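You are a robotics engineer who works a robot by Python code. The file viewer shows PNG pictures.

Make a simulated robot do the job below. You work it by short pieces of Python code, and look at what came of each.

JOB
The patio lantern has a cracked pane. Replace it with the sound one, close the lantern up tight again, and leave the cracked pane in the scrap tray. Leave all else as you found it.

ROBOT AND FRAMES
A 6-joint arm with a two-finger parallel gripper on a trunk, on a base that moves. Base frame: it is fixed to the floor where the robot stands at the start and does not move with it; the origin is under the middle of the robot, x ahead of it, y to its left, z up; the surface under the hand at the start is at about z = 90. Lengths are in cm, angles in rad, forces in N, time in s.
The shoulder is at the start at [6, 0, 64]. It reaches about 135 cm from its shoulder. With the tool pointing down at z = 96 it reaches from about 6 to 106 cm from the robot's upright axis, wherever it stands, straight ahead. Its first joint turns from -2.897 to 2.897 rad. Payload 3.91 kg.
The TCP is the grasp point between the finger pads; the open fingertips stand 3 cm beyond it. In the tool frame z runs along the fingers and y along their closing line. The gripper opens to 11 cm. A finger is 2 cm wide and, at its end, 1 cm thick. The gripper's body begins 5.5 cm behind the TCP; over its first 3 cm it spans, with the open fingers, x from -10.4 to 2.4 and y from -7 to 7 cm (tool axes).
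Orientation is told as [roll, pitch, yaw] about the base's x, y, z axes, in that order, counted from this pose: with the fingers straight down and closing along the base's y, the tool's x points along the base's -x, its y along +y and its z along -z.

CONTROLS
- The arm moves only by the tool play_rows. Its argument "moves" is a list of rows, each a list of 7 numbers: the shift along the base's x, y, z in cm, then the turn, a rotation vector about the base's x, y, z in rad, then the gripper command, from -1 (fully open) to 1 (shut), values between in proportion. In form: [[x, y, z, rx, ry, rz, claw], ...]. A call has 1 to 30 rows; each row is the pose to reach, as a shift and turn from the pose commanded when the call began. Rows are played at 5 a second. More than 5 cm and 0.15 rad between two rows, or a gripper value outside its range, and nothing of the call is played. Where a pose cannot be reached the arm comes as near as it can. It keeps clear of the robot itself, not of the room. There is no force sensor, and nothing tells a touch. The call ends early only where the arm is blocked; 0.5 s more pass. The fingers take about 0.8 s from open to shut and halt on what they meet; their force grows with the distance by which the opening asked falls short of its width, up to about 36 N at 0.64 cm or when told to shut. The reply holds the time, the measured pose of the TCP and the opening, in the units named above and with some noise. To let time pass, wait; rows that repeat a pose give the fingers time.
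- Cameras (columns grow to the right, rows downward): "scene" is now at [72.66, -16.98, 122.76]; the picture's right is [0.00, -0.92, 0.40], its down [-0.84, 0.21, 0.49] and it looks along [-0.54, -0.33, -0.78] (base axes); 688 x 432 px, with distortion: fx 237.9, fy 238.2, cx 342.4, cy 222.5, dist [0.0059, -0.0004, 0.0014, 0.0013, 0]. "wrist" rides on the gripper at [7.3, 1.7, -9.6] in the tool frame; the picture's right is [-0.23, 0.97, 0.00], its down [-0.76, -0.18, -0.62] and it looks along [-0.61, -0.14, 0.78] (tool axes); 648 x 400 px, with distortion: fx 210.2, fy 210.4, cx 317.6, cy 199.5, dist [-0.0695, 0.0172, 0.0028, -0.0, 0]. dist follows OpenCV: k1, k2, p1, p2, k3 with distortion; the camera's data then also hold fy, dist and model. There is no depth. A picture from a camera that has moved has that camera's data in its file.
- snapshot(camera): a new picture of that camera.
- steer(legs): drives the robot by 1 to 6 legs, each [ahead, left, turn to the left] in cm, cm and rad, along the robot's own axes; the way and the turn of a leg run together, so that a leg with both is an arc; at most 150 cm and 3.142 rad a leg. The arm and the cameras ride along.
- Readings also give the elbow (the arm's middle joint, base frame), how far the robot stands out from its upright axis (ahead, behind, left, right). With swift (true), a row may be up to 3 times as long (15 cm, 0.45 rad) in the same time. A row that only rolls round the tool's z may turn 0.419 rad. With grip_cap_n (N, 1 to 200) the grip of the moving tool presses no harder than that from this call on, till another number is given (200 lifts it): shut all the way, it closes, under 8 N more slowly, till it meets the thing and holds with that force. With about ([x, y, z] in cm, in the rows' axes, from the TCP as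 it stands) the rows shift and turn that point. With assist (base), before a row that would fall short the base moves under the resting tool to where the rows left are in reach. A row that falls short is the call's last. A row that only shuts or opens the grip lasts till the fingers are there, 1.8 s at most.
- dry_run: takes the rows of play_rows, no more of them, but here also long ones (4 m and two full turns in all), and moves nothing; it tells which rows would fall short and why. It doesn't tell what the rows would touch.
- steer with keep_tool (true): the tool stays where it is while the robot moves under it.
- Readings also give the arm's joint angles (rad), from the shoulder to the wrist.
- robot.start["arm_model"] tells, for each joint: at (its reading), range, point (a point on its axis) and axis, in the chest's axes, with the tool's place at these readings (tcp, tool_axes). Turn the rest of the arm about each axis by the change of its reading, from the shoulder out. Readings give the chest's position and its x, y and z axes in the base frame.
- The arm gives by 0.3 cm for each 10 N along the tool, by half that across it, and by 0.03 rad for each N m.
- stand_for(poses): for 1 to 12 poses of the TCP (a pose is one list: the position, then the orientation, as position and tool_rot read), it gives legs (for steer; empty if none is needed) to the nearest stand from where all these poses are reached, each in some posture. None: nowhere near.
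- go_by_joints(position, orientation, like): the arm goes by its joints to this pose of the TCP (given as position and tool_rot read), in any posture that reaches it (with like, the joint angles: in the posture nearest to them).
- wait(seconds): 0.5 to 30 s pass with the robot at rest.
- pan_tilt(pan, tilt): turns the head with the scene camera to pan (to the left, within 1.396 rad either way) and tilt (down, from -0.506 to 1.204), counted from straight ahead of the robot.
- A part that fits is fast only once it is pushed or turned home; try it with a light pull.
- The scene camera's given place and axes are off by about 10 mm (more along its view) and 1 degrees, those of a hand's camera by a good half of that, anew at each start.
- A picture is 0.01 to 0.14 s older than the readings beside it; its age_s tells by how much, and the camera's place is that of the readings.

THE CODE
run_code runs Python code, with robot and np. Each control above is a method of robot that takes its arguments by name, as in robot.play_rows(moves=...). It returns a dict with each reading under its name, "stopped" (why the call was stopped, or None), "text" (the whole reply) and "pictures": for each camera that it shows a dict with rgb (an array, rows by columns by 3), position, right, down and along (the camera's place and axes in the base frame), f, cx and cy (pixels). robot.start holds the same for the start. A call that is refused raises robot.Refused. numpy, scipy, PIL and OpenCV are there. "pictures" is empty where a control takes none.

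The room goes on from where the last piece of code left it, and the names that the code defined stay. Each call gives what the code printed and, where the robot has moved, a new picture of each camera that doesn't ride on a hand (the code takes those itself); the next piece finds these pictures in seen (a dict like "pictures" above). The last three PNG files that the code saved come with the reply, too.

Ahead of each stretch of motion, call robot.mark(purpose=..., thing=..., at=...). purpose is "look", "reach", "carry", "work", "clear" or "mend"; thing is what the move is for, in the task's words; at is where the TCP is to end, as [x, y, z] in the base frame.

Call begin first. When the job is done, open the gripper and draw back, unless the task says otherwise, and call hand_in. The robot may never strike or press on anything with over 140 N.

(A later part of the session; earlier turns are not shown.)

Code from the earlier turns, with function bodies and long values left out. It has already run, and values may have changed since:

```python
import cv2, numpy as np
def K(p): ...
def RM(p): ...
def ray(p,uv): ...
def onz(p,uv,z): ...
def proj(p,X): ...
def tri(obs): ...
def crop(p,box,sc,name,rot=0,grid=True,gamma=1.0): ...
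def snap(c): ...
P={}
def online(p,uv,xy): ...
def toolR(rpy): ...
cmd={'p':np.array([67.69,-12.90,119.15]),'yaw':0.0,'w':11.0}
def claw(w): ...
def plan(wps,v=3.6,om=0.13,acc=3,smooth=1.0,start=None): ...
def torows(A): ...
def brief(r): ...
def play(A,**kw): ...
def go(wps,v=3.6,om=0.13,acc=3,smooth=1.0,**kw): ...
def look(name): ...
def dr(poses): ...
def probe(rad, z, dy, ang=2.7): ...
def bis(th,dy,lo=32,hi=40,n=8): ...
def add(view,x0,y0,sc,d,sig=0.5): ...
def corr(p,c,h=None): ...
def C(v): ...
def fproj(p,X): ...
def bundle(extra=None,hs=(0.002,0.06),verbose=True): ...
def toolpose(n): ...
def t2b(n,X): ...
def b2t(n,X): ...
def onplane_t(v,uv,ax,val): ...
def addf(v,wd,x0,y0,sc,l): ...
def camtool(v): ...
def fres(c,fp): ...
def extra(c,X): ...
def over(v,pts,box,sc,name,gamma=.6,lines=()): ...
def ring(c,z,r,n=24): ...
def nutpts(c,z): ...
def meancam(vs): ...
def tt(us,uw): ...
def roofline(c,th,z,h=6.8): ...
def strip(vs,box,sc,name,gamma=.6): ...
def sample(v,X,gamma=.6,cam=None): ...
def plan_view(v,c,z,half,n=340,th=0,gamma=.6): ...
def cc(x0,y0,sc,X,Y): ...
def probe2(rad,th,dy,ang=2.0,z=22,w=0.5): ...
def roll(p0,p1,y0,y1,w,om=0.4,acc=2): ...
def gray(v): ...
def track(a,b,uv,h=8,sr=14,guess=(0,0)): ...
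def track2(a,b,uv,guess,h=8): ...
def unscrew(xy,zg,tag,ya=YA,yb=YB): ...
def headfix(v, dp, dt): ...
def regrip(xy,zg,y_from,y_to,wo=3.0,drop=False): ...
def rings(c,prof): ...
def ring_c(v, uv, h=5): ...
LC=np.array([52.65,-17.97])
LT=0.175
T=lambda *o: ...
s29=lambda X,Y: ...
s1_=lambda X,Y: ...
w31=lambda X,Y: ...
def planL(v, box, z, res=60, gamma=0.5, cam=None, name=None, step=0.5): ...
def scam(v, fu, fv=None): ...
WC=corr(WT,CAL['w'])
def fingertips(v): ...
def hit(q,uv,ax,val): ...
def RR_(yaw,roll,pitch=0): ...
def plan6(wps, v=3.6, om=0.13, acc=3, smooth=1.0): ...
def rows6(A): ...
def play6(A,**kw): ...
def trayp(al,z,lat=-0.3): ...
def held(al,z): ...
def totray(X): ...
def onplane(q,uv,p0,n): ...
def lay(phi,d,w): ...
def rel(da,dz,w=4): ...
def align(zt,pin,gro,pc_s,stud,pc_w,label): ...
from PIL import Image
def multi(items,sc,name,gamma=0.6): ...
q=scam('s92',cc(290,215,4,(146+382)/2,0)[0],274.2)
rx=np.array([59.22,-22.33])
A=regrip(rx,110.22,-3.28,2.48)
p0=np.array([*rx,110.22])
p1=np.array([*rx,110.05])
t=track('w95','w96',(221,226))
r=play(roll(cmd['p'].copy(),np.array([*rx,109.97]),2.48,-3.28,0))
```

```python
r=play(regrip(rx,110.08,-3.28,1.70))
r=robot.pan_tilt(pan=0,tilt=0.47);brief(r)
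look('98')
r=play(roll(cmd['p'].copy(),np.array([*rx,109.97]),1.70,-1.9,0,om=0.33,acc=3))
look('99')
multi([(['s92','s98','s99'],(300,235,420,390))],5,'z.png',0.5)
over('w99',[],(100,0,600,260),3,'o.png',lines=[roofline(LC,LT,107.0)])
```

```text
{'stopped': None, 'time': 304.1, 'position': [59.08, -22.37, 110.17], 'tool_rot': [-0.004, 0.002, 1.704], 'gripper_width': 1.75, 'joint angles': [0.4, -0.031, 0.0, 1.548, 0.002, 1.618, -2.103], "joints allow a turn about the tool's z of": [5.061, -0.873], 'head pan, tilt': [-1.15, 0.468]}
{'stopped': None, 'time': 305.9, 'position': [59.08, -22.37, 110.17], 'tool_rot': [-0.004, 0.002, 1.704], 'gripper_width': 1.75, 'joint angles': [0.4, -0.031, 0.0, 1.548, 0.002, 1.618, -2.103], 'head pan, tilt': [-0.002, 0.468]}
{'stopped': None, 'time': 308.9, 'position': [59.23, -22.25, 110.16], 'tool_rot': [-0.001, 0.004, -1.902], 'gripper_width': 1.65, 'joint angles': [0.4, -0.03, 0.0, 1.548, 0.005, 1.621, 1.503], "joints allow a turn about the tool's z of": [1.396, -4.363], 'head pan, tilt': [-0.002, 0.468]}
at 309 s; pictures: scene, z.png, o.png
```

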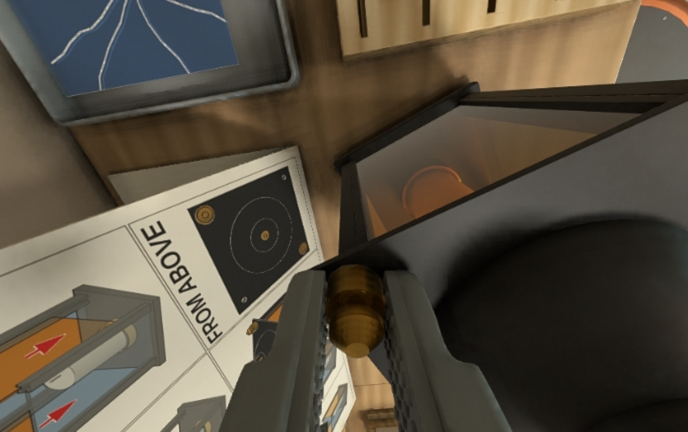

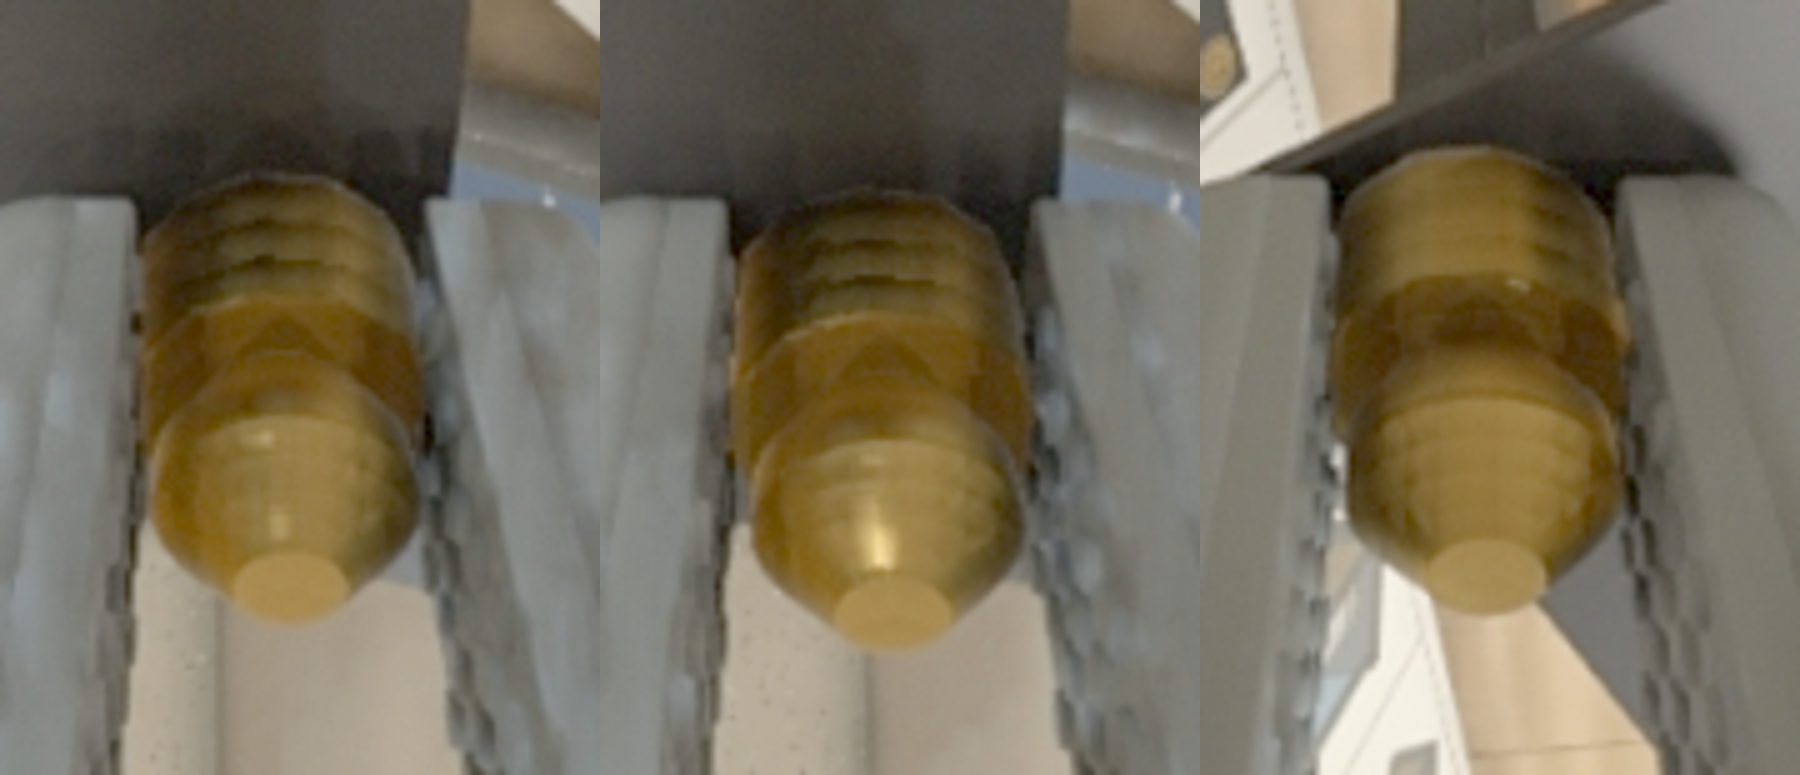

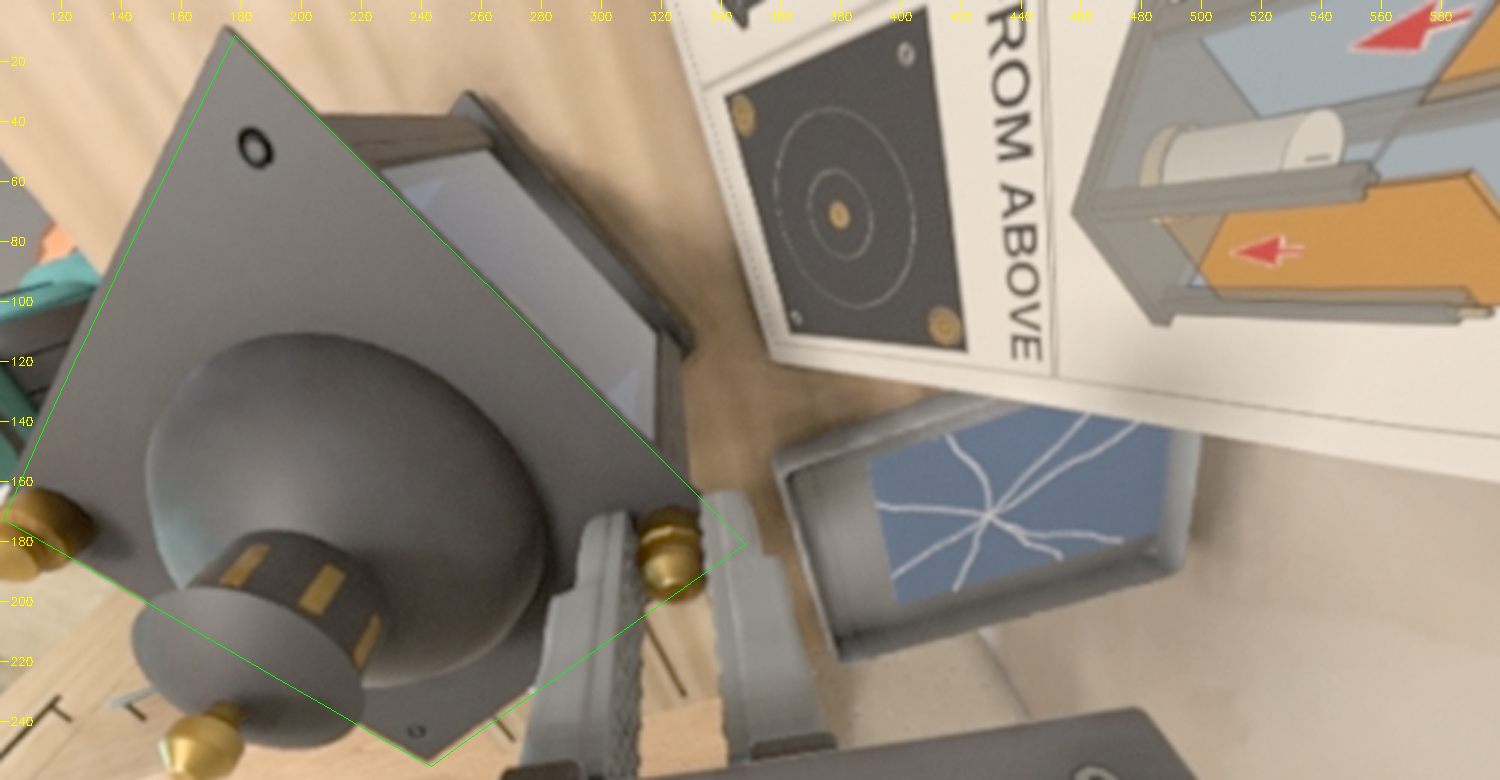

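```python
r=play(roll(cmd['p'].copy(),cmd['p'].copy(),-1.9,-2.2,0,om=0.12))
look('100')
multi([(['s99','s100'],(315,250,400,330))],10,'z.png',0.55)
over('w100',[],(100,0,600,260),3,'o.png',lines=[roofline(LC,LT,107.0)])
```

```text
{'stopped': None, 'time': 310.1, 'position': [59.24, -22.27, 110.15], 'tool_rot': [0.005, 0.005, -2.195], 'gripper_width': 1.64, 'joint angles': [0.4, -0.033, 0.0, 1.55, 0.003, 1.614, 1.794], "joints allow a turn about the tool's z of": [1.047, -4.712], 'head pan, tilt': [-0.002, 0.468]}
at 310 s; pictures: scene, z.png, o.png
```

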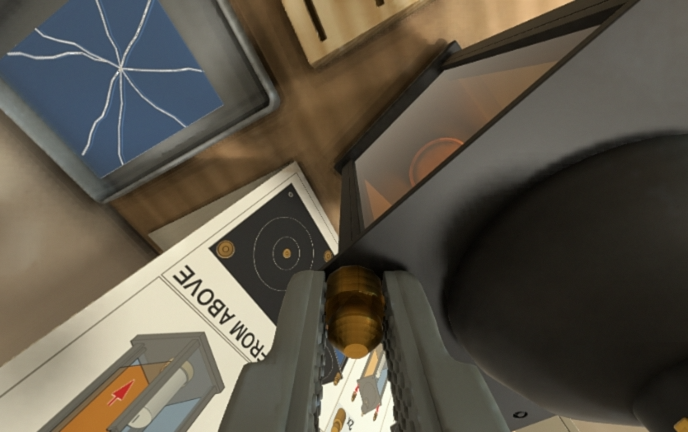

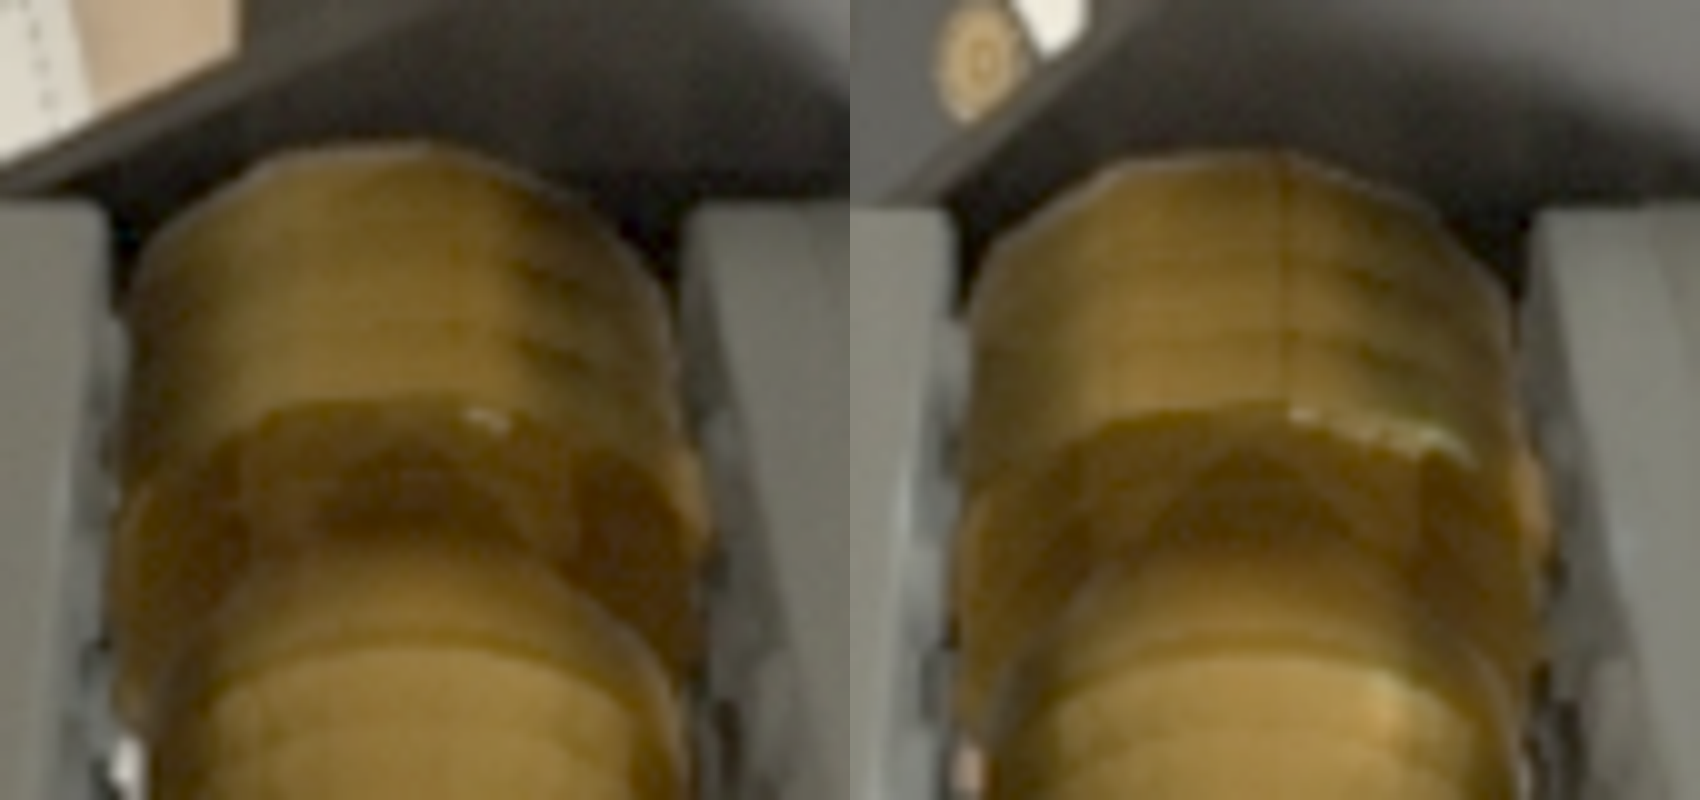

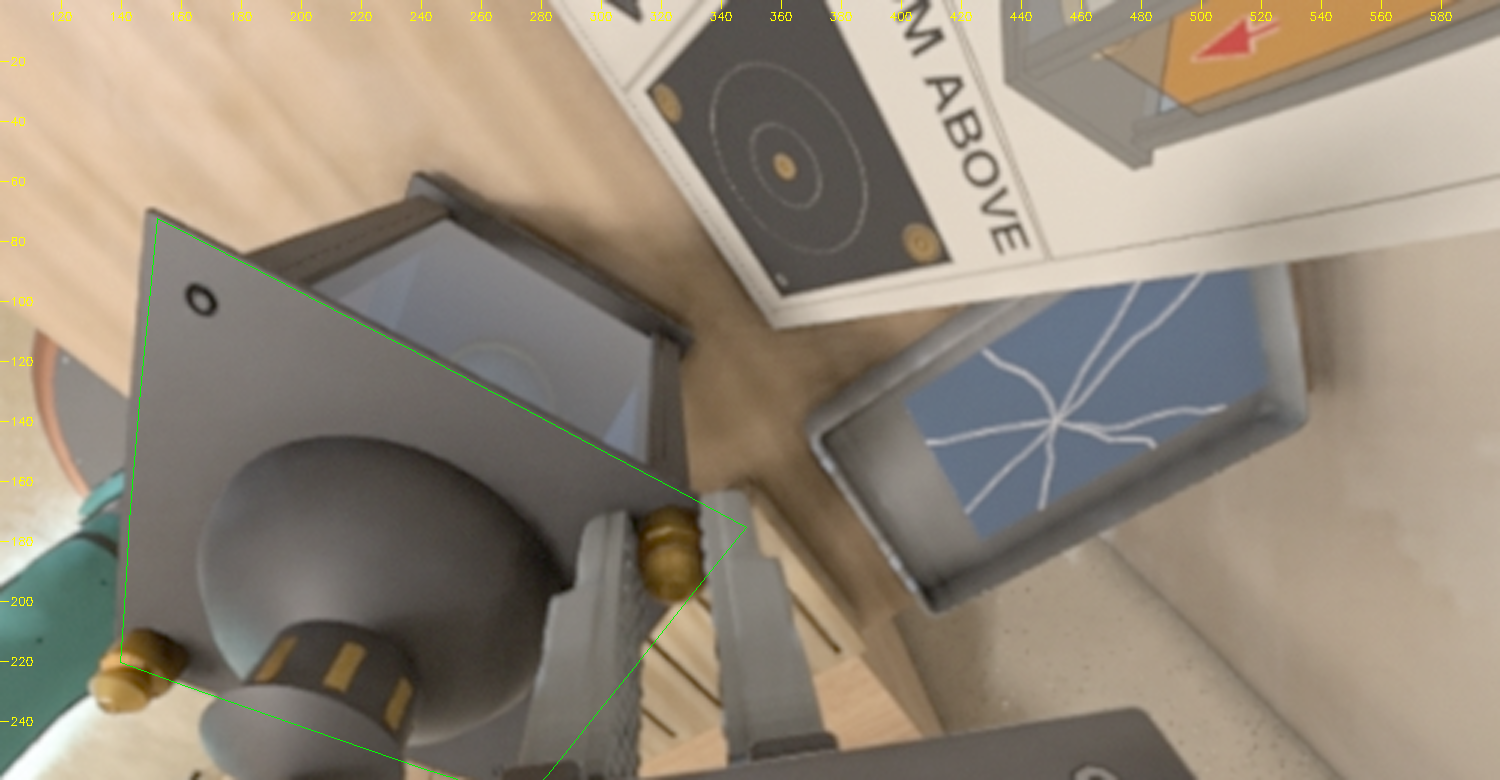

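```python
r=play(roll(cmd['p'].copy(),cmd['p'].copy(),-2.2,-2.55,0,om=0.12))
look('101')
multi([(['s100','s101'],(315,250,400,330))],10,'z.png',0.55)
over('w101',[],(100,0,600,260),3,'o.png',lines=[roofline(LC,LT,107.0)])
```

```text
{'stopped': None, 'time': 311.5, 'position': [59.23, -22.43, 110.07], 'tool_rot': [0.004, 0.002, -2.543], 'gripper_width': 1.68, 'joint angles': [0.398, -0.03, 0.0, 1.548, -0.002, 1.618, 2.145], "joints allow a turn about the tool's z of": [0.698, -5.061], 'head pan, tilt': [-0.002, 0.468]}
at 311 s; pictures: scene, z.png, o.png
```

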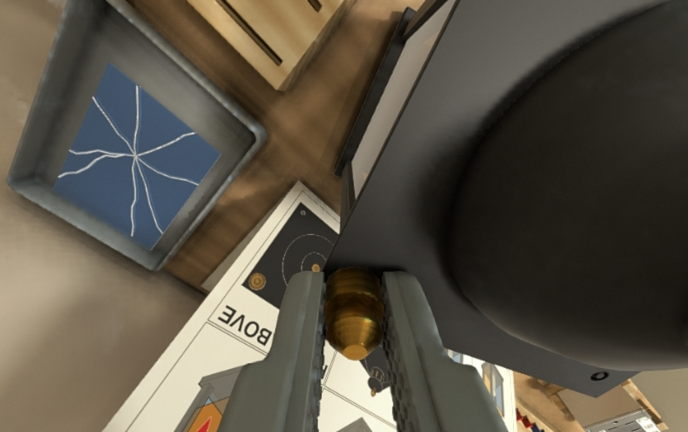

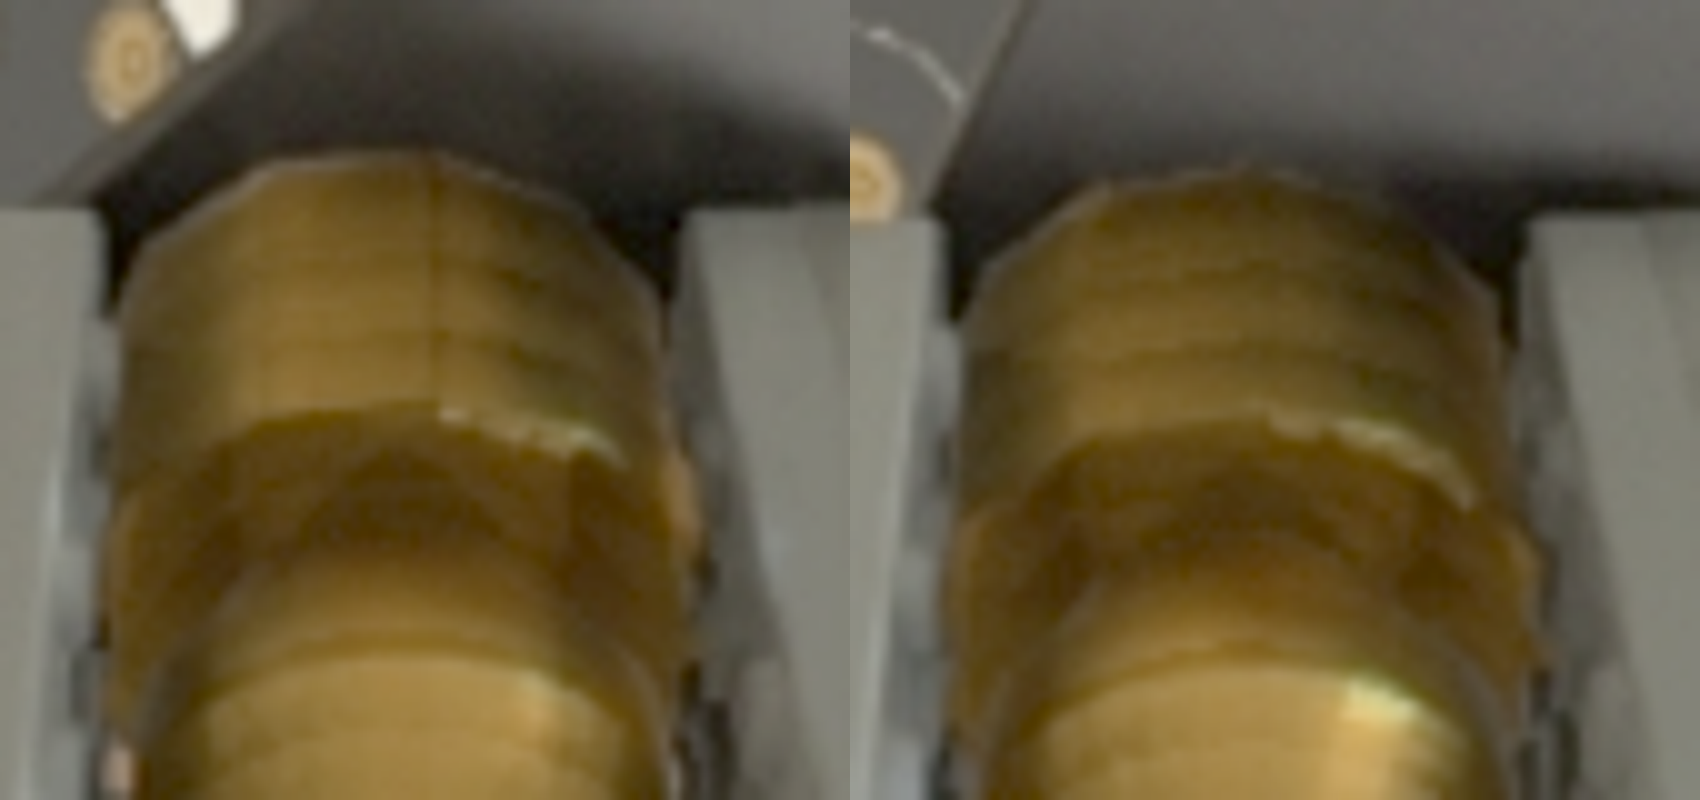

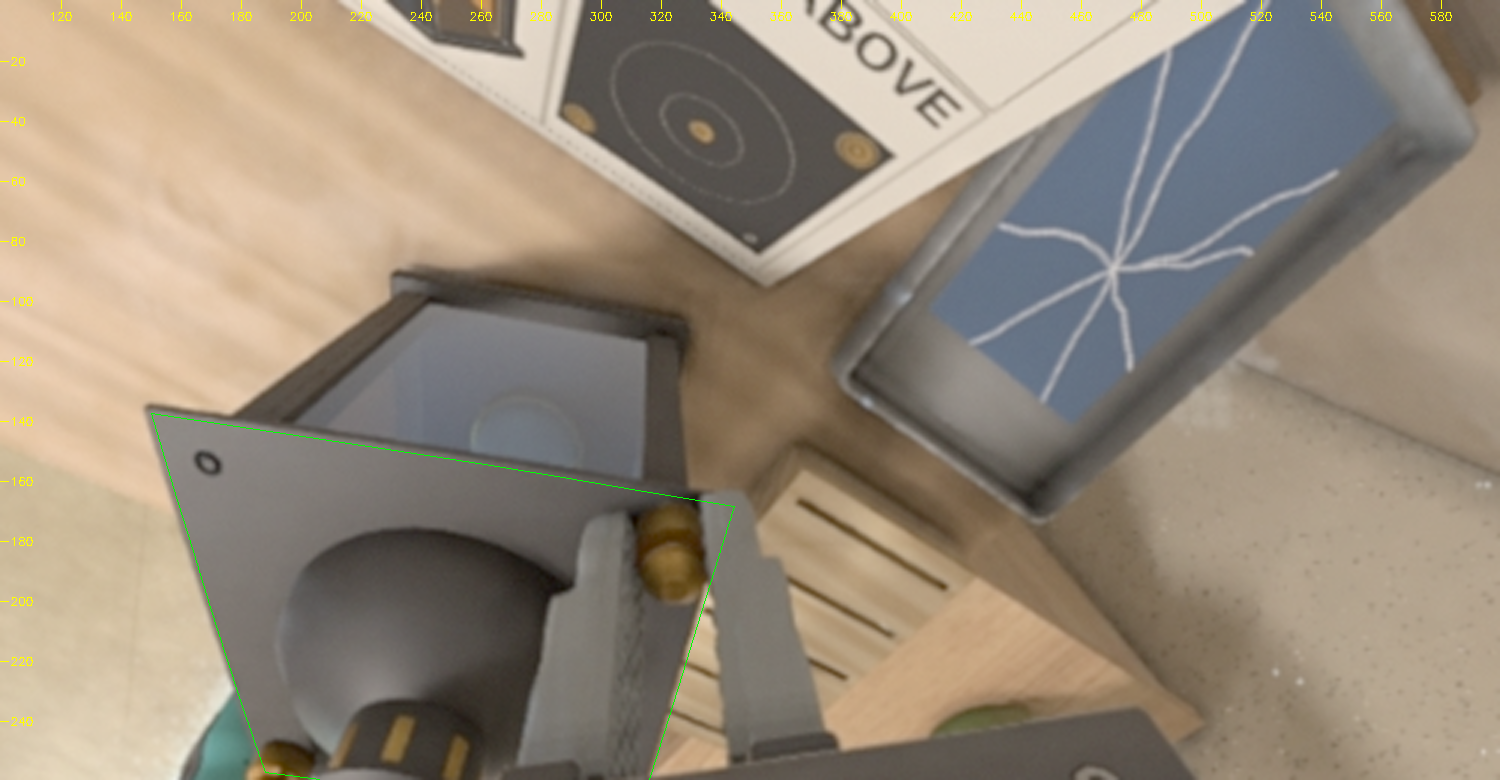

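```python
r=play(roll(cmd['p'].copy(),cmd['p'].copy(),-2.55,-2.83,0,om=0.1))
look('102')
multi([(['s101','s102'],(315,250,400,330))],10,'z.png',0.55)
over('w102',[],(100,0,600,260),3,'o.png',lines=[roofline(LC,LT,107.0)])
```

```text
{'stopped': None, 'time': 312.8, 'position': [59.13, -22.35, 110.08], 'tool_rot': [0.002, 0.002, -2.824], 'gripper_width': 1.74, 'joint angles': [0.4, -0.031, 0.0, 1.55, 0.0, 1.618, 2.424], "joints allow a turn about the tool's z of": [0.524, -5.411], 'head pan, tilt': [-0.002, 0.468]}
at 313 s; pictures: scene, z.png, o.png
```

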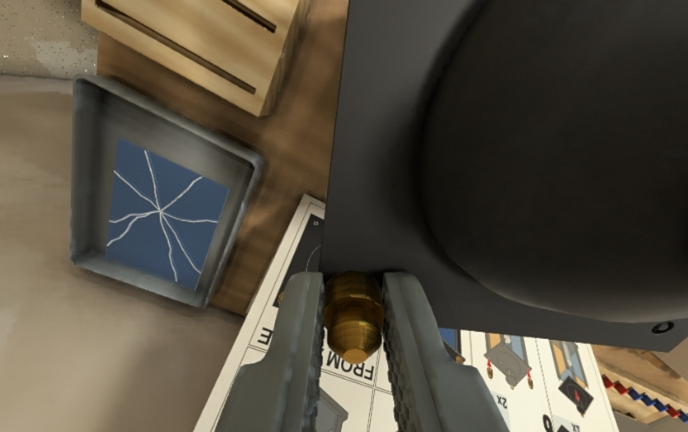

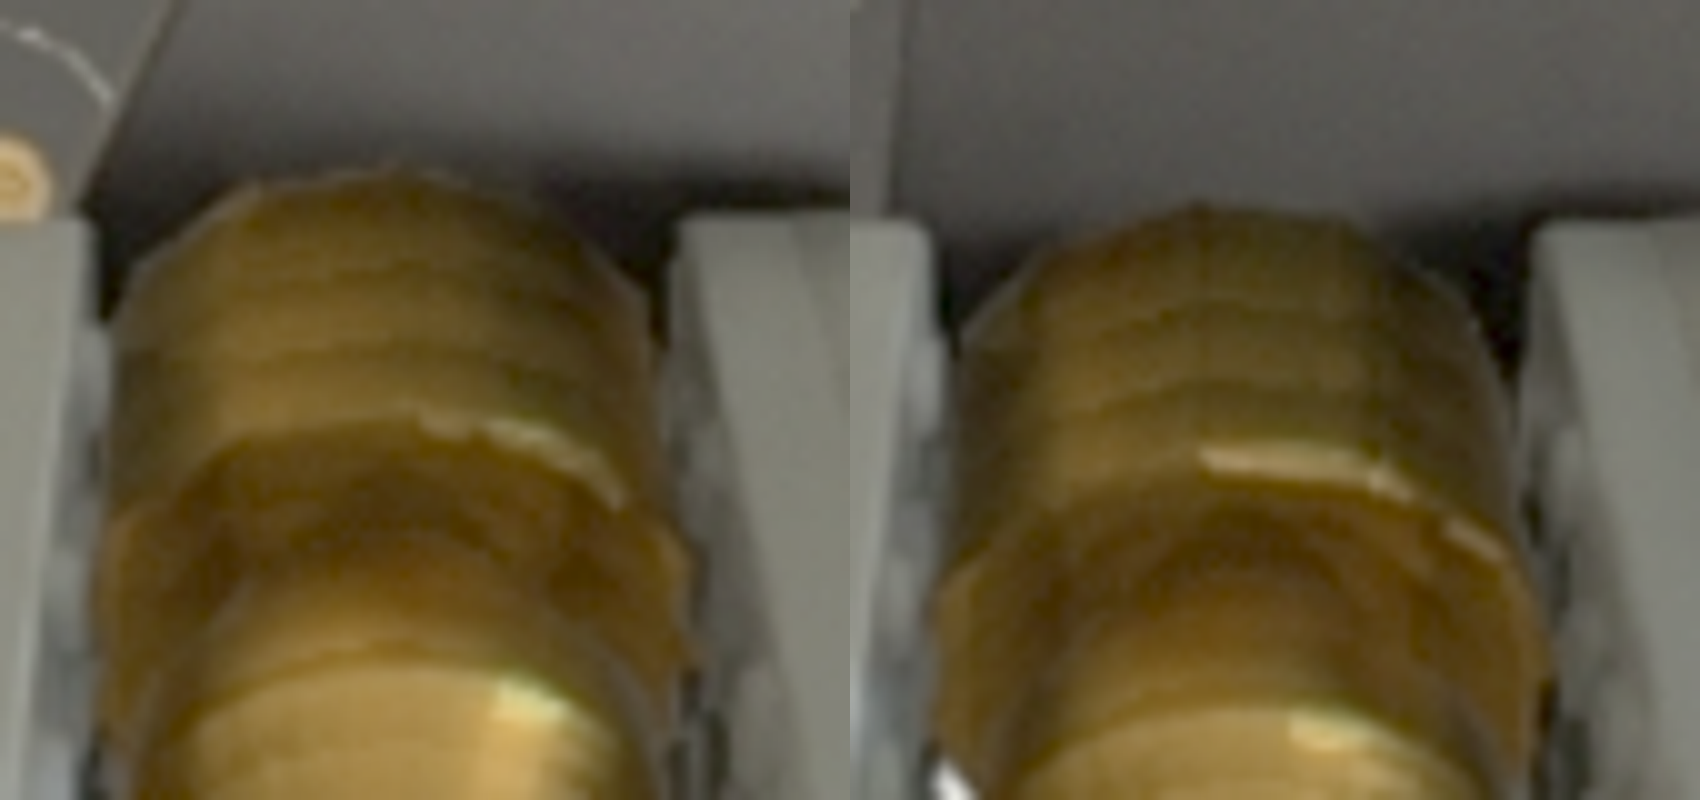

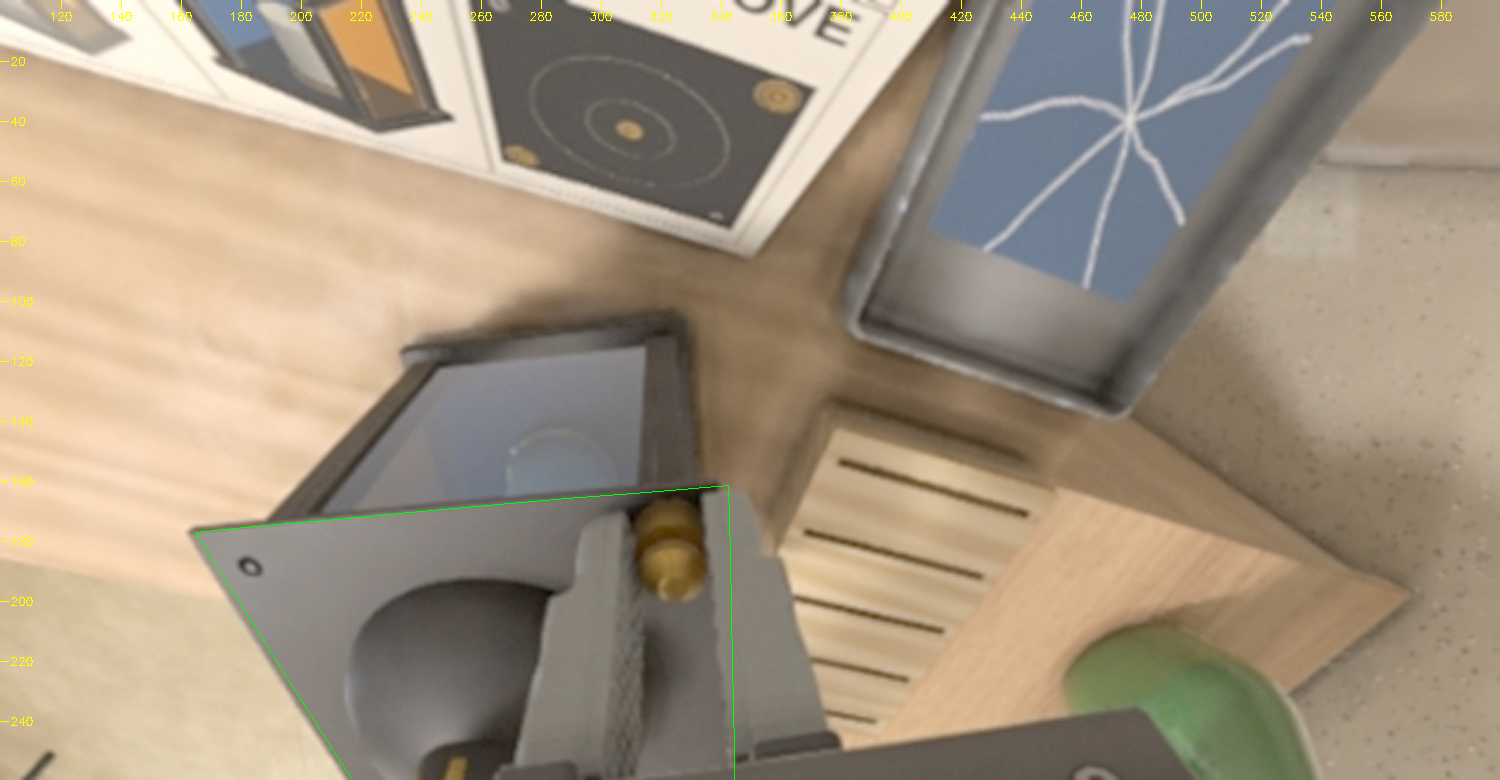

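```python
r=play(roll(cmd['p'].copy(),cmd['p'].copy(),-2.83,-3.03,0,om=0.1))
look('103')
multi([(['s102','s103'],(315,250,400,330))],10,'z.png',0.55)
over('w103',[],(100,0,600,260),3,'o.png',lines=[roofline(LC,LT,107.0)])
multi([(['s30','s103'],(290,235,430,390))],6,'z2.png',0.55)
```

```text
{'stopped': None, 'time': 314.0, 'position': [59.08, -22.34, 110.07], 'tool_rot': [0.005, 0.001, -3.029], 'gripper_width': 1.73, 'joint angles': [0.398, -0.031, 0.0, 1.55, -0.003, 1.618, 2.63], "joints allow a turn about the tool's z of": [0.349, -5.585], 'head pan, tilt': [-0.002, 0.468]}
at 314 s; pictures: scene, z.png, o.png, z2.png
```

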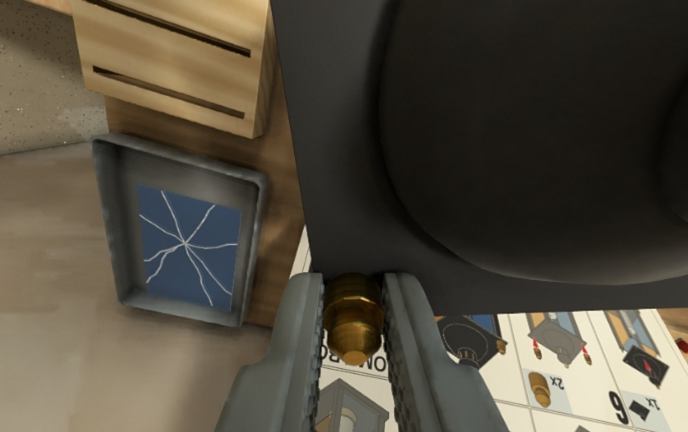

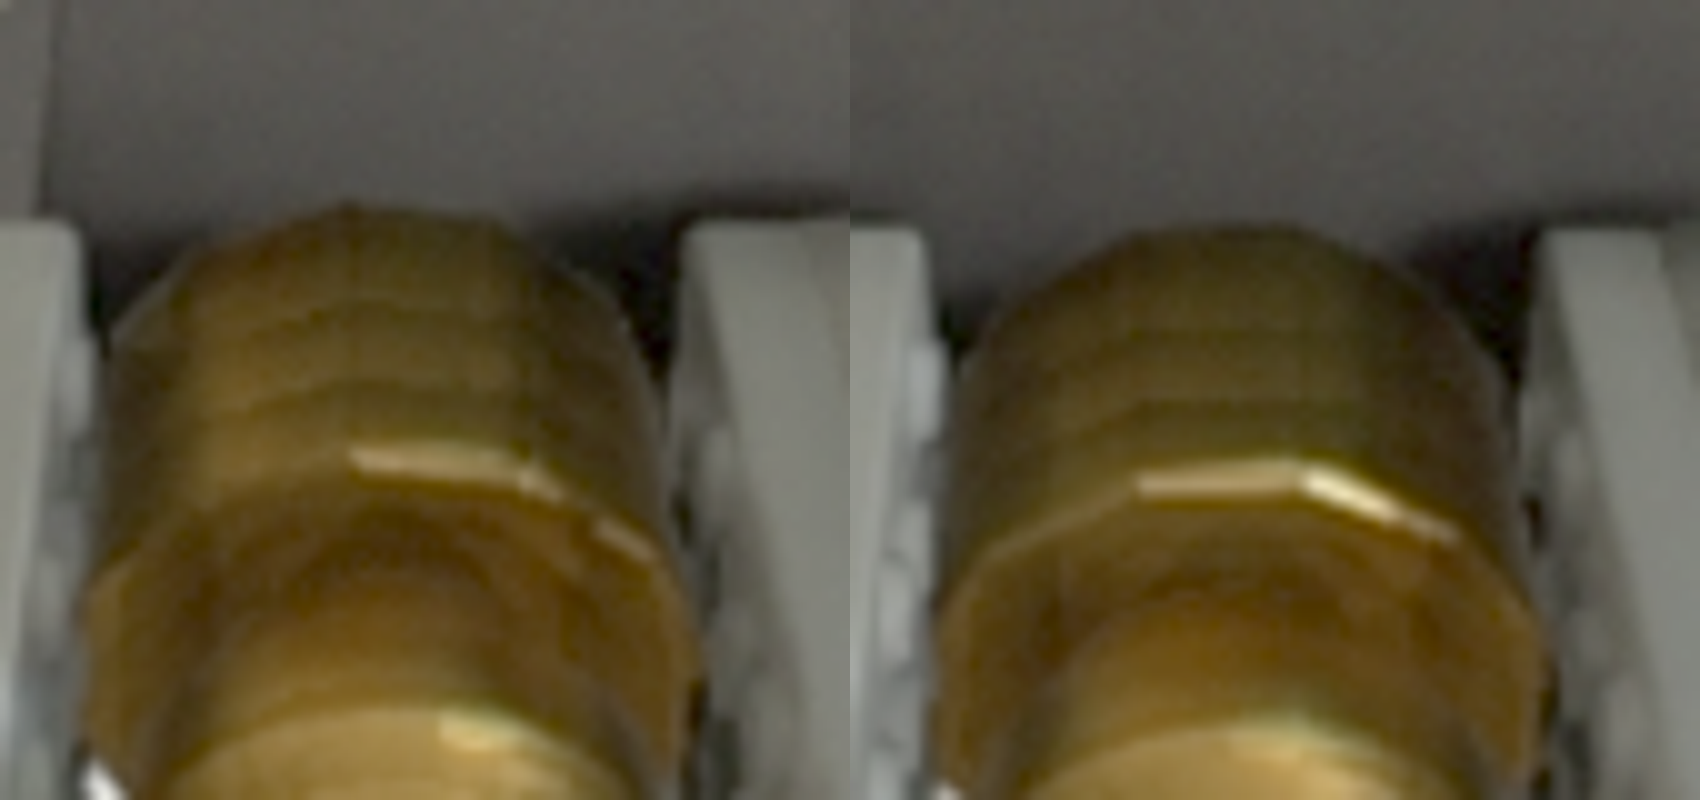

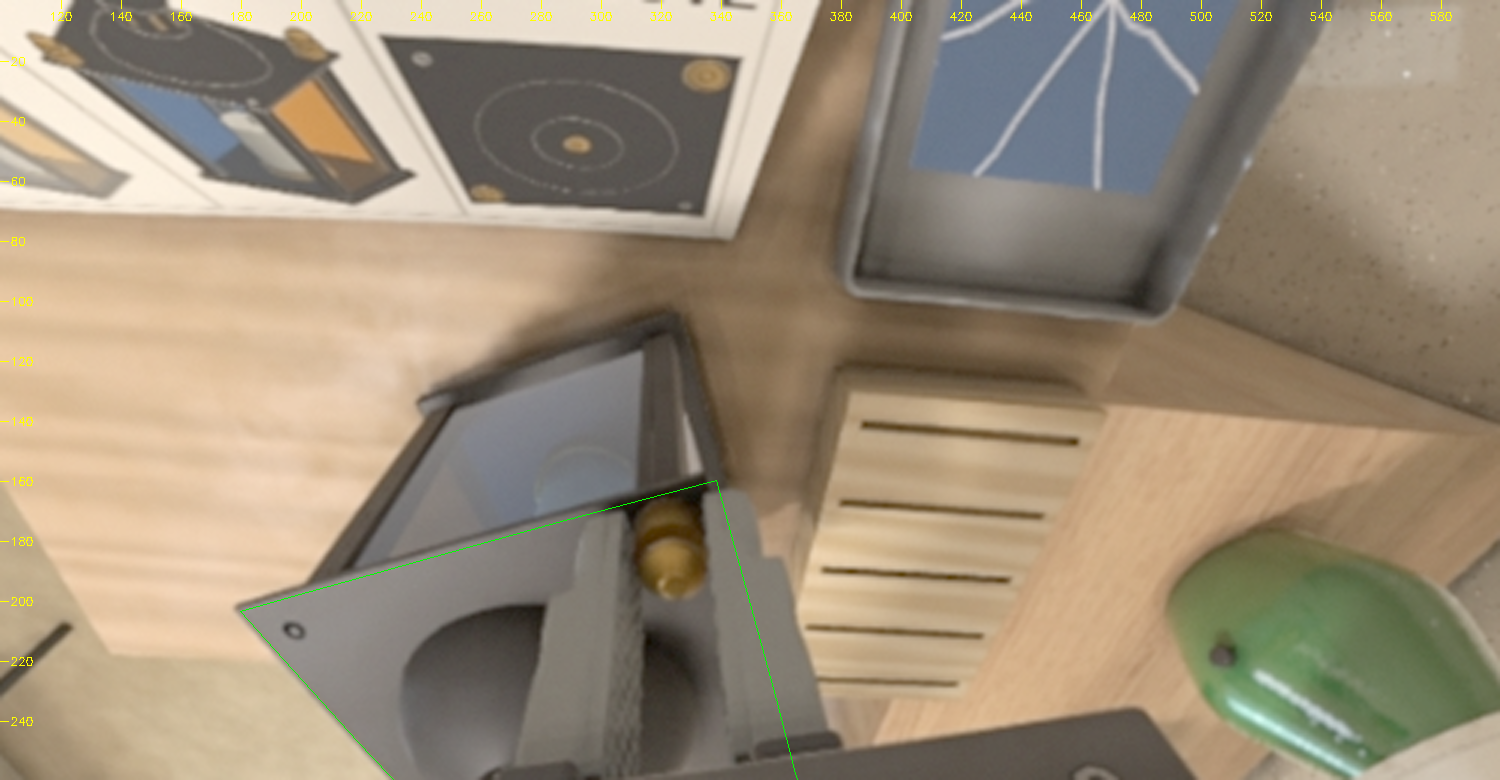

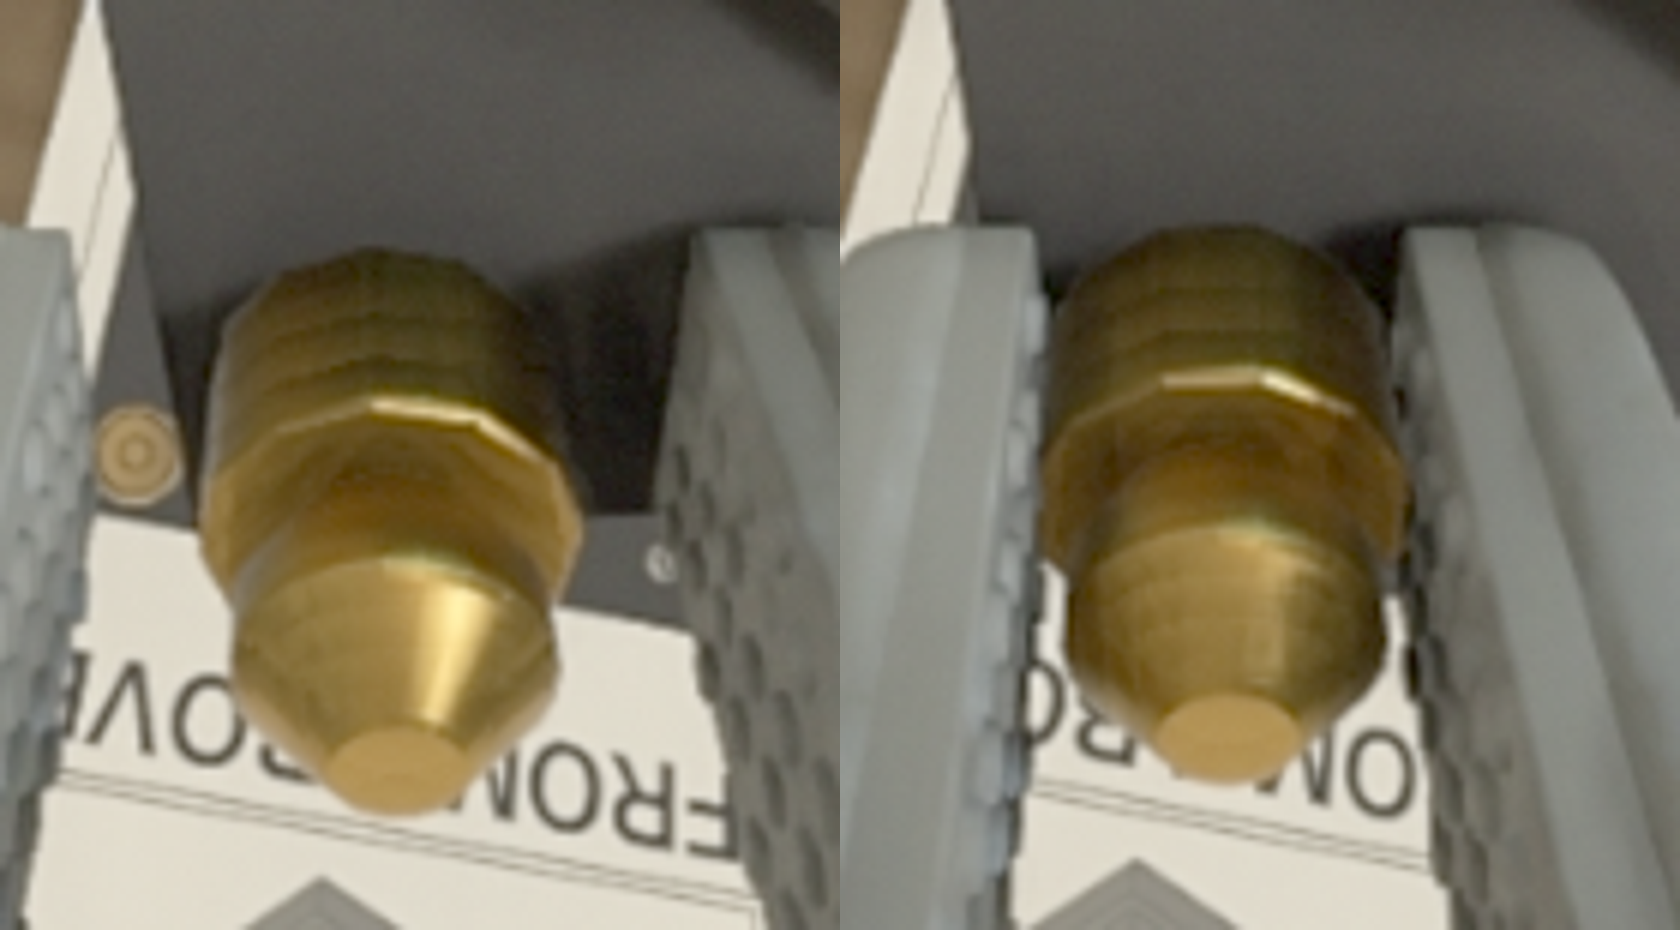

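```python
robot.mark(purpose="clear",thing="second roof nut and lantern",at=[56.0,-22.3,127.0])
r=play([[*cmd['p'],-3.03,3.6]])
r=go([[*rx,118.5,-3.03,5.0],[56.0,-22.3,127.0,-3.03,7.0]],v=3.4,acc=3)
look('104')
Image.fromarray(P['w104']['rgb']).resize((1296,800),Image.BICUBIC).save('w.png')
over('s104',[],(0,0,688,432),2,'o.png',lines=[roofline(LC,LT,107.0)])
```

```text
{'stopped': None, 'time': 314.6, 'position': [59.08, -22.3, 110.03], 'tool_rot': [0.005, 0.001, -3.031], 'gripper_width': 3.59, 'joint angles': [0.398, -0.031, 0.0, 1.55, -0.003, 1.618, 2.632], "joints allow a turn about the tool's z of": [0.349, -5.585], 'head pan, tilt': [-0.002, 0.468]}
{'stopped': None, 'time': 316.4, 'position': [56.8, -22.1, 124.44], 'tool_rot': [0.003, -0.001, -3.031], 'gripper_width': 6.84, 'joint angles': [0.412, 0.0, 0.0, 1.246, -0.002, 1.895, 2.62], 'out of reach, approached as far as the arm can': "row 7 (row 7: the arm would meet the robot's body; short by 1.9 cm and 0.0 rad)", "joints allow a turn about the tool's z of": [0.0, -5.236], 'head pan, tilt': [-0.002, 0.468]}
!!! OFF time: 316.4
position: [56.8, -22.1, 124.44]
tool_rot: [0.003, -0.001, -3.031]
gripper_width: 6.84
joint angles: [0.412, 0.0, 0.0, 1.246, -0.002, 1.895, 2.62]
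elbow: [10.28, -1.73, 123.13]
out of reach, approached as far as the arm can: row 7 (row 7: the arm would meet the robot's body; short by 1.9 cm and 0.0 rad)
joints allow a turn about the tool's z of: [0.0, -5.236]
robot x, y, heading: [0.49, -0.08, 0.003]
stands out: [66.9, 30.5, 30.5, 30.5]
chest position: [6.27, -0.15, 63.89]
chest axes: [[1.0, 0.0, -0.0027], [0.0, 1.0, 0.0008], [0.0027, -0.0008, 1.0]]
head pan, tilt: [-0.002, 0.468]
at 316 s; pictures: scene, w.png, o.png
```

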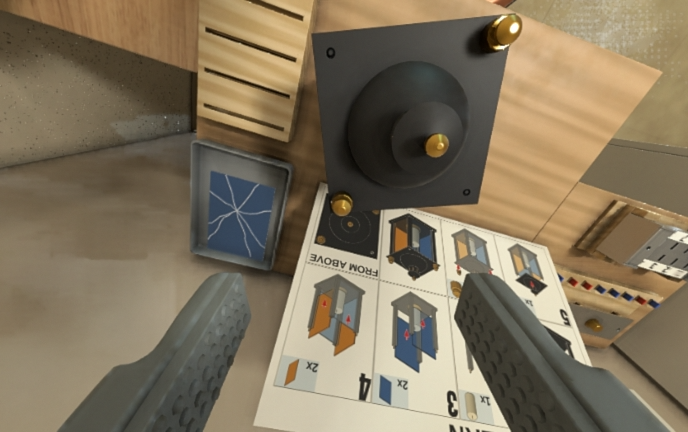

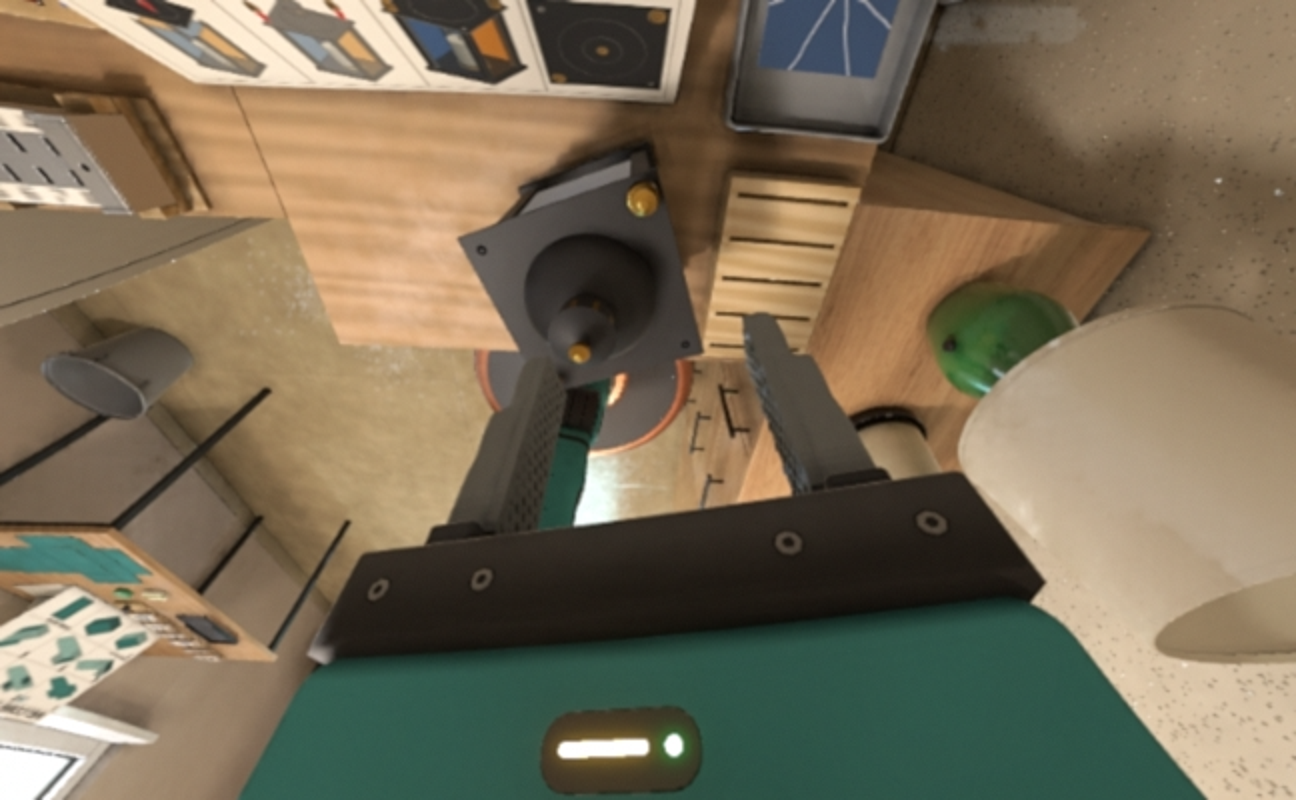

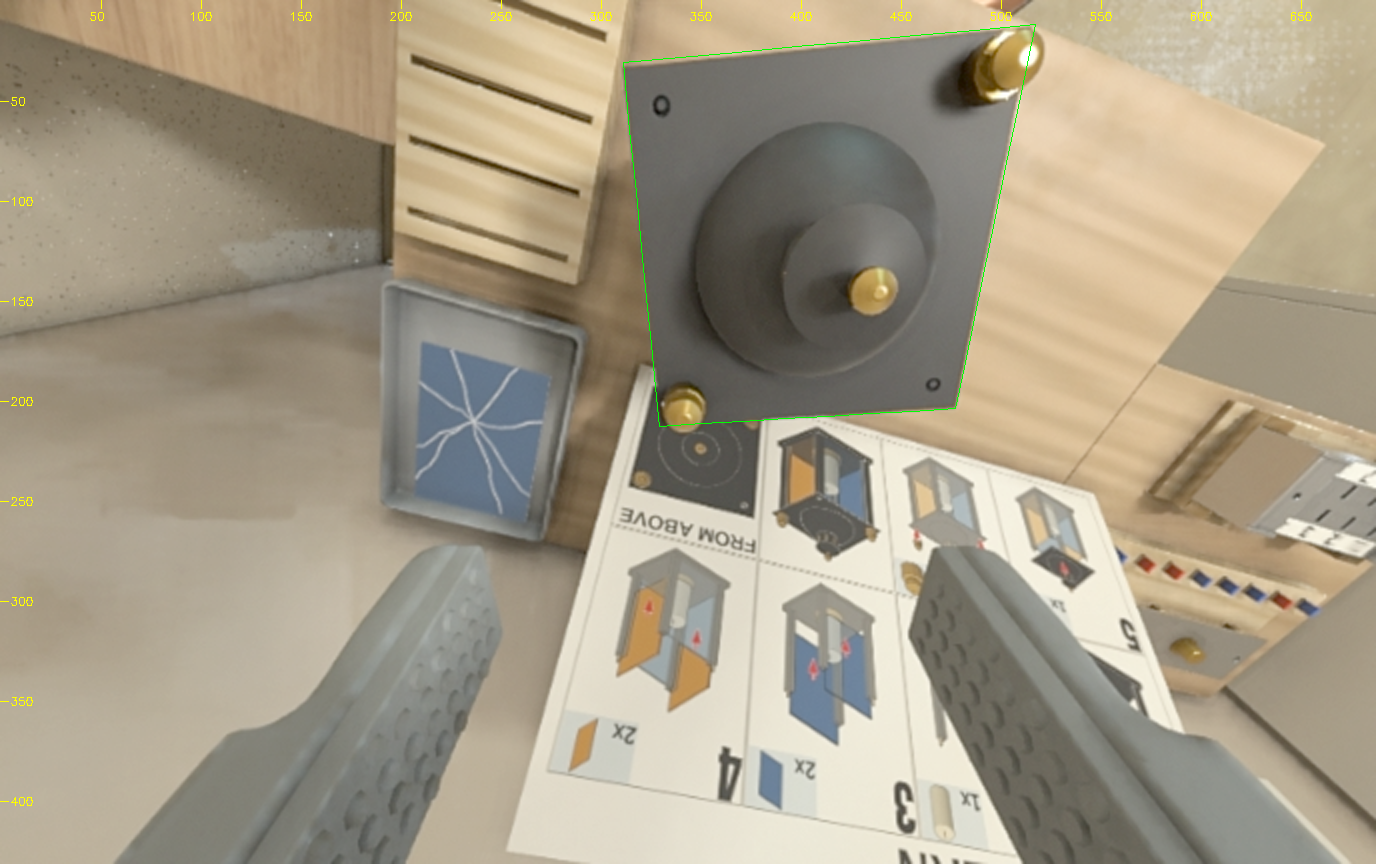

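```python
multi([(['s104'],(320,185,365,225)),(['w104'],(300,82,345,122)),(['s104'],(478,8,530,58))],10,'z.png',0.7)
print('rear nut top',tri([(C('s104'),(341.2,207.8)),(C('w104'),(321.3,100.5))]))
print('pin',tri([(C('s104'),(466,191.5)),(C('w104'),(240.7,124.8))]),tri([(C('s104'),(330.3,52)),(C('w104'),(342.5,171.8))]))
```

```text
rear nut top (array([ 59.187, -22.389, 108.738]), [0.08, 0.08])
pin (array([ 57.151, -11.394, 106.934]), [0.06, 0.06]) (array([ 48.18 , -24.37 , 106.919]), [0.06, 0.06])
at 316 s; pictures: z.png
```

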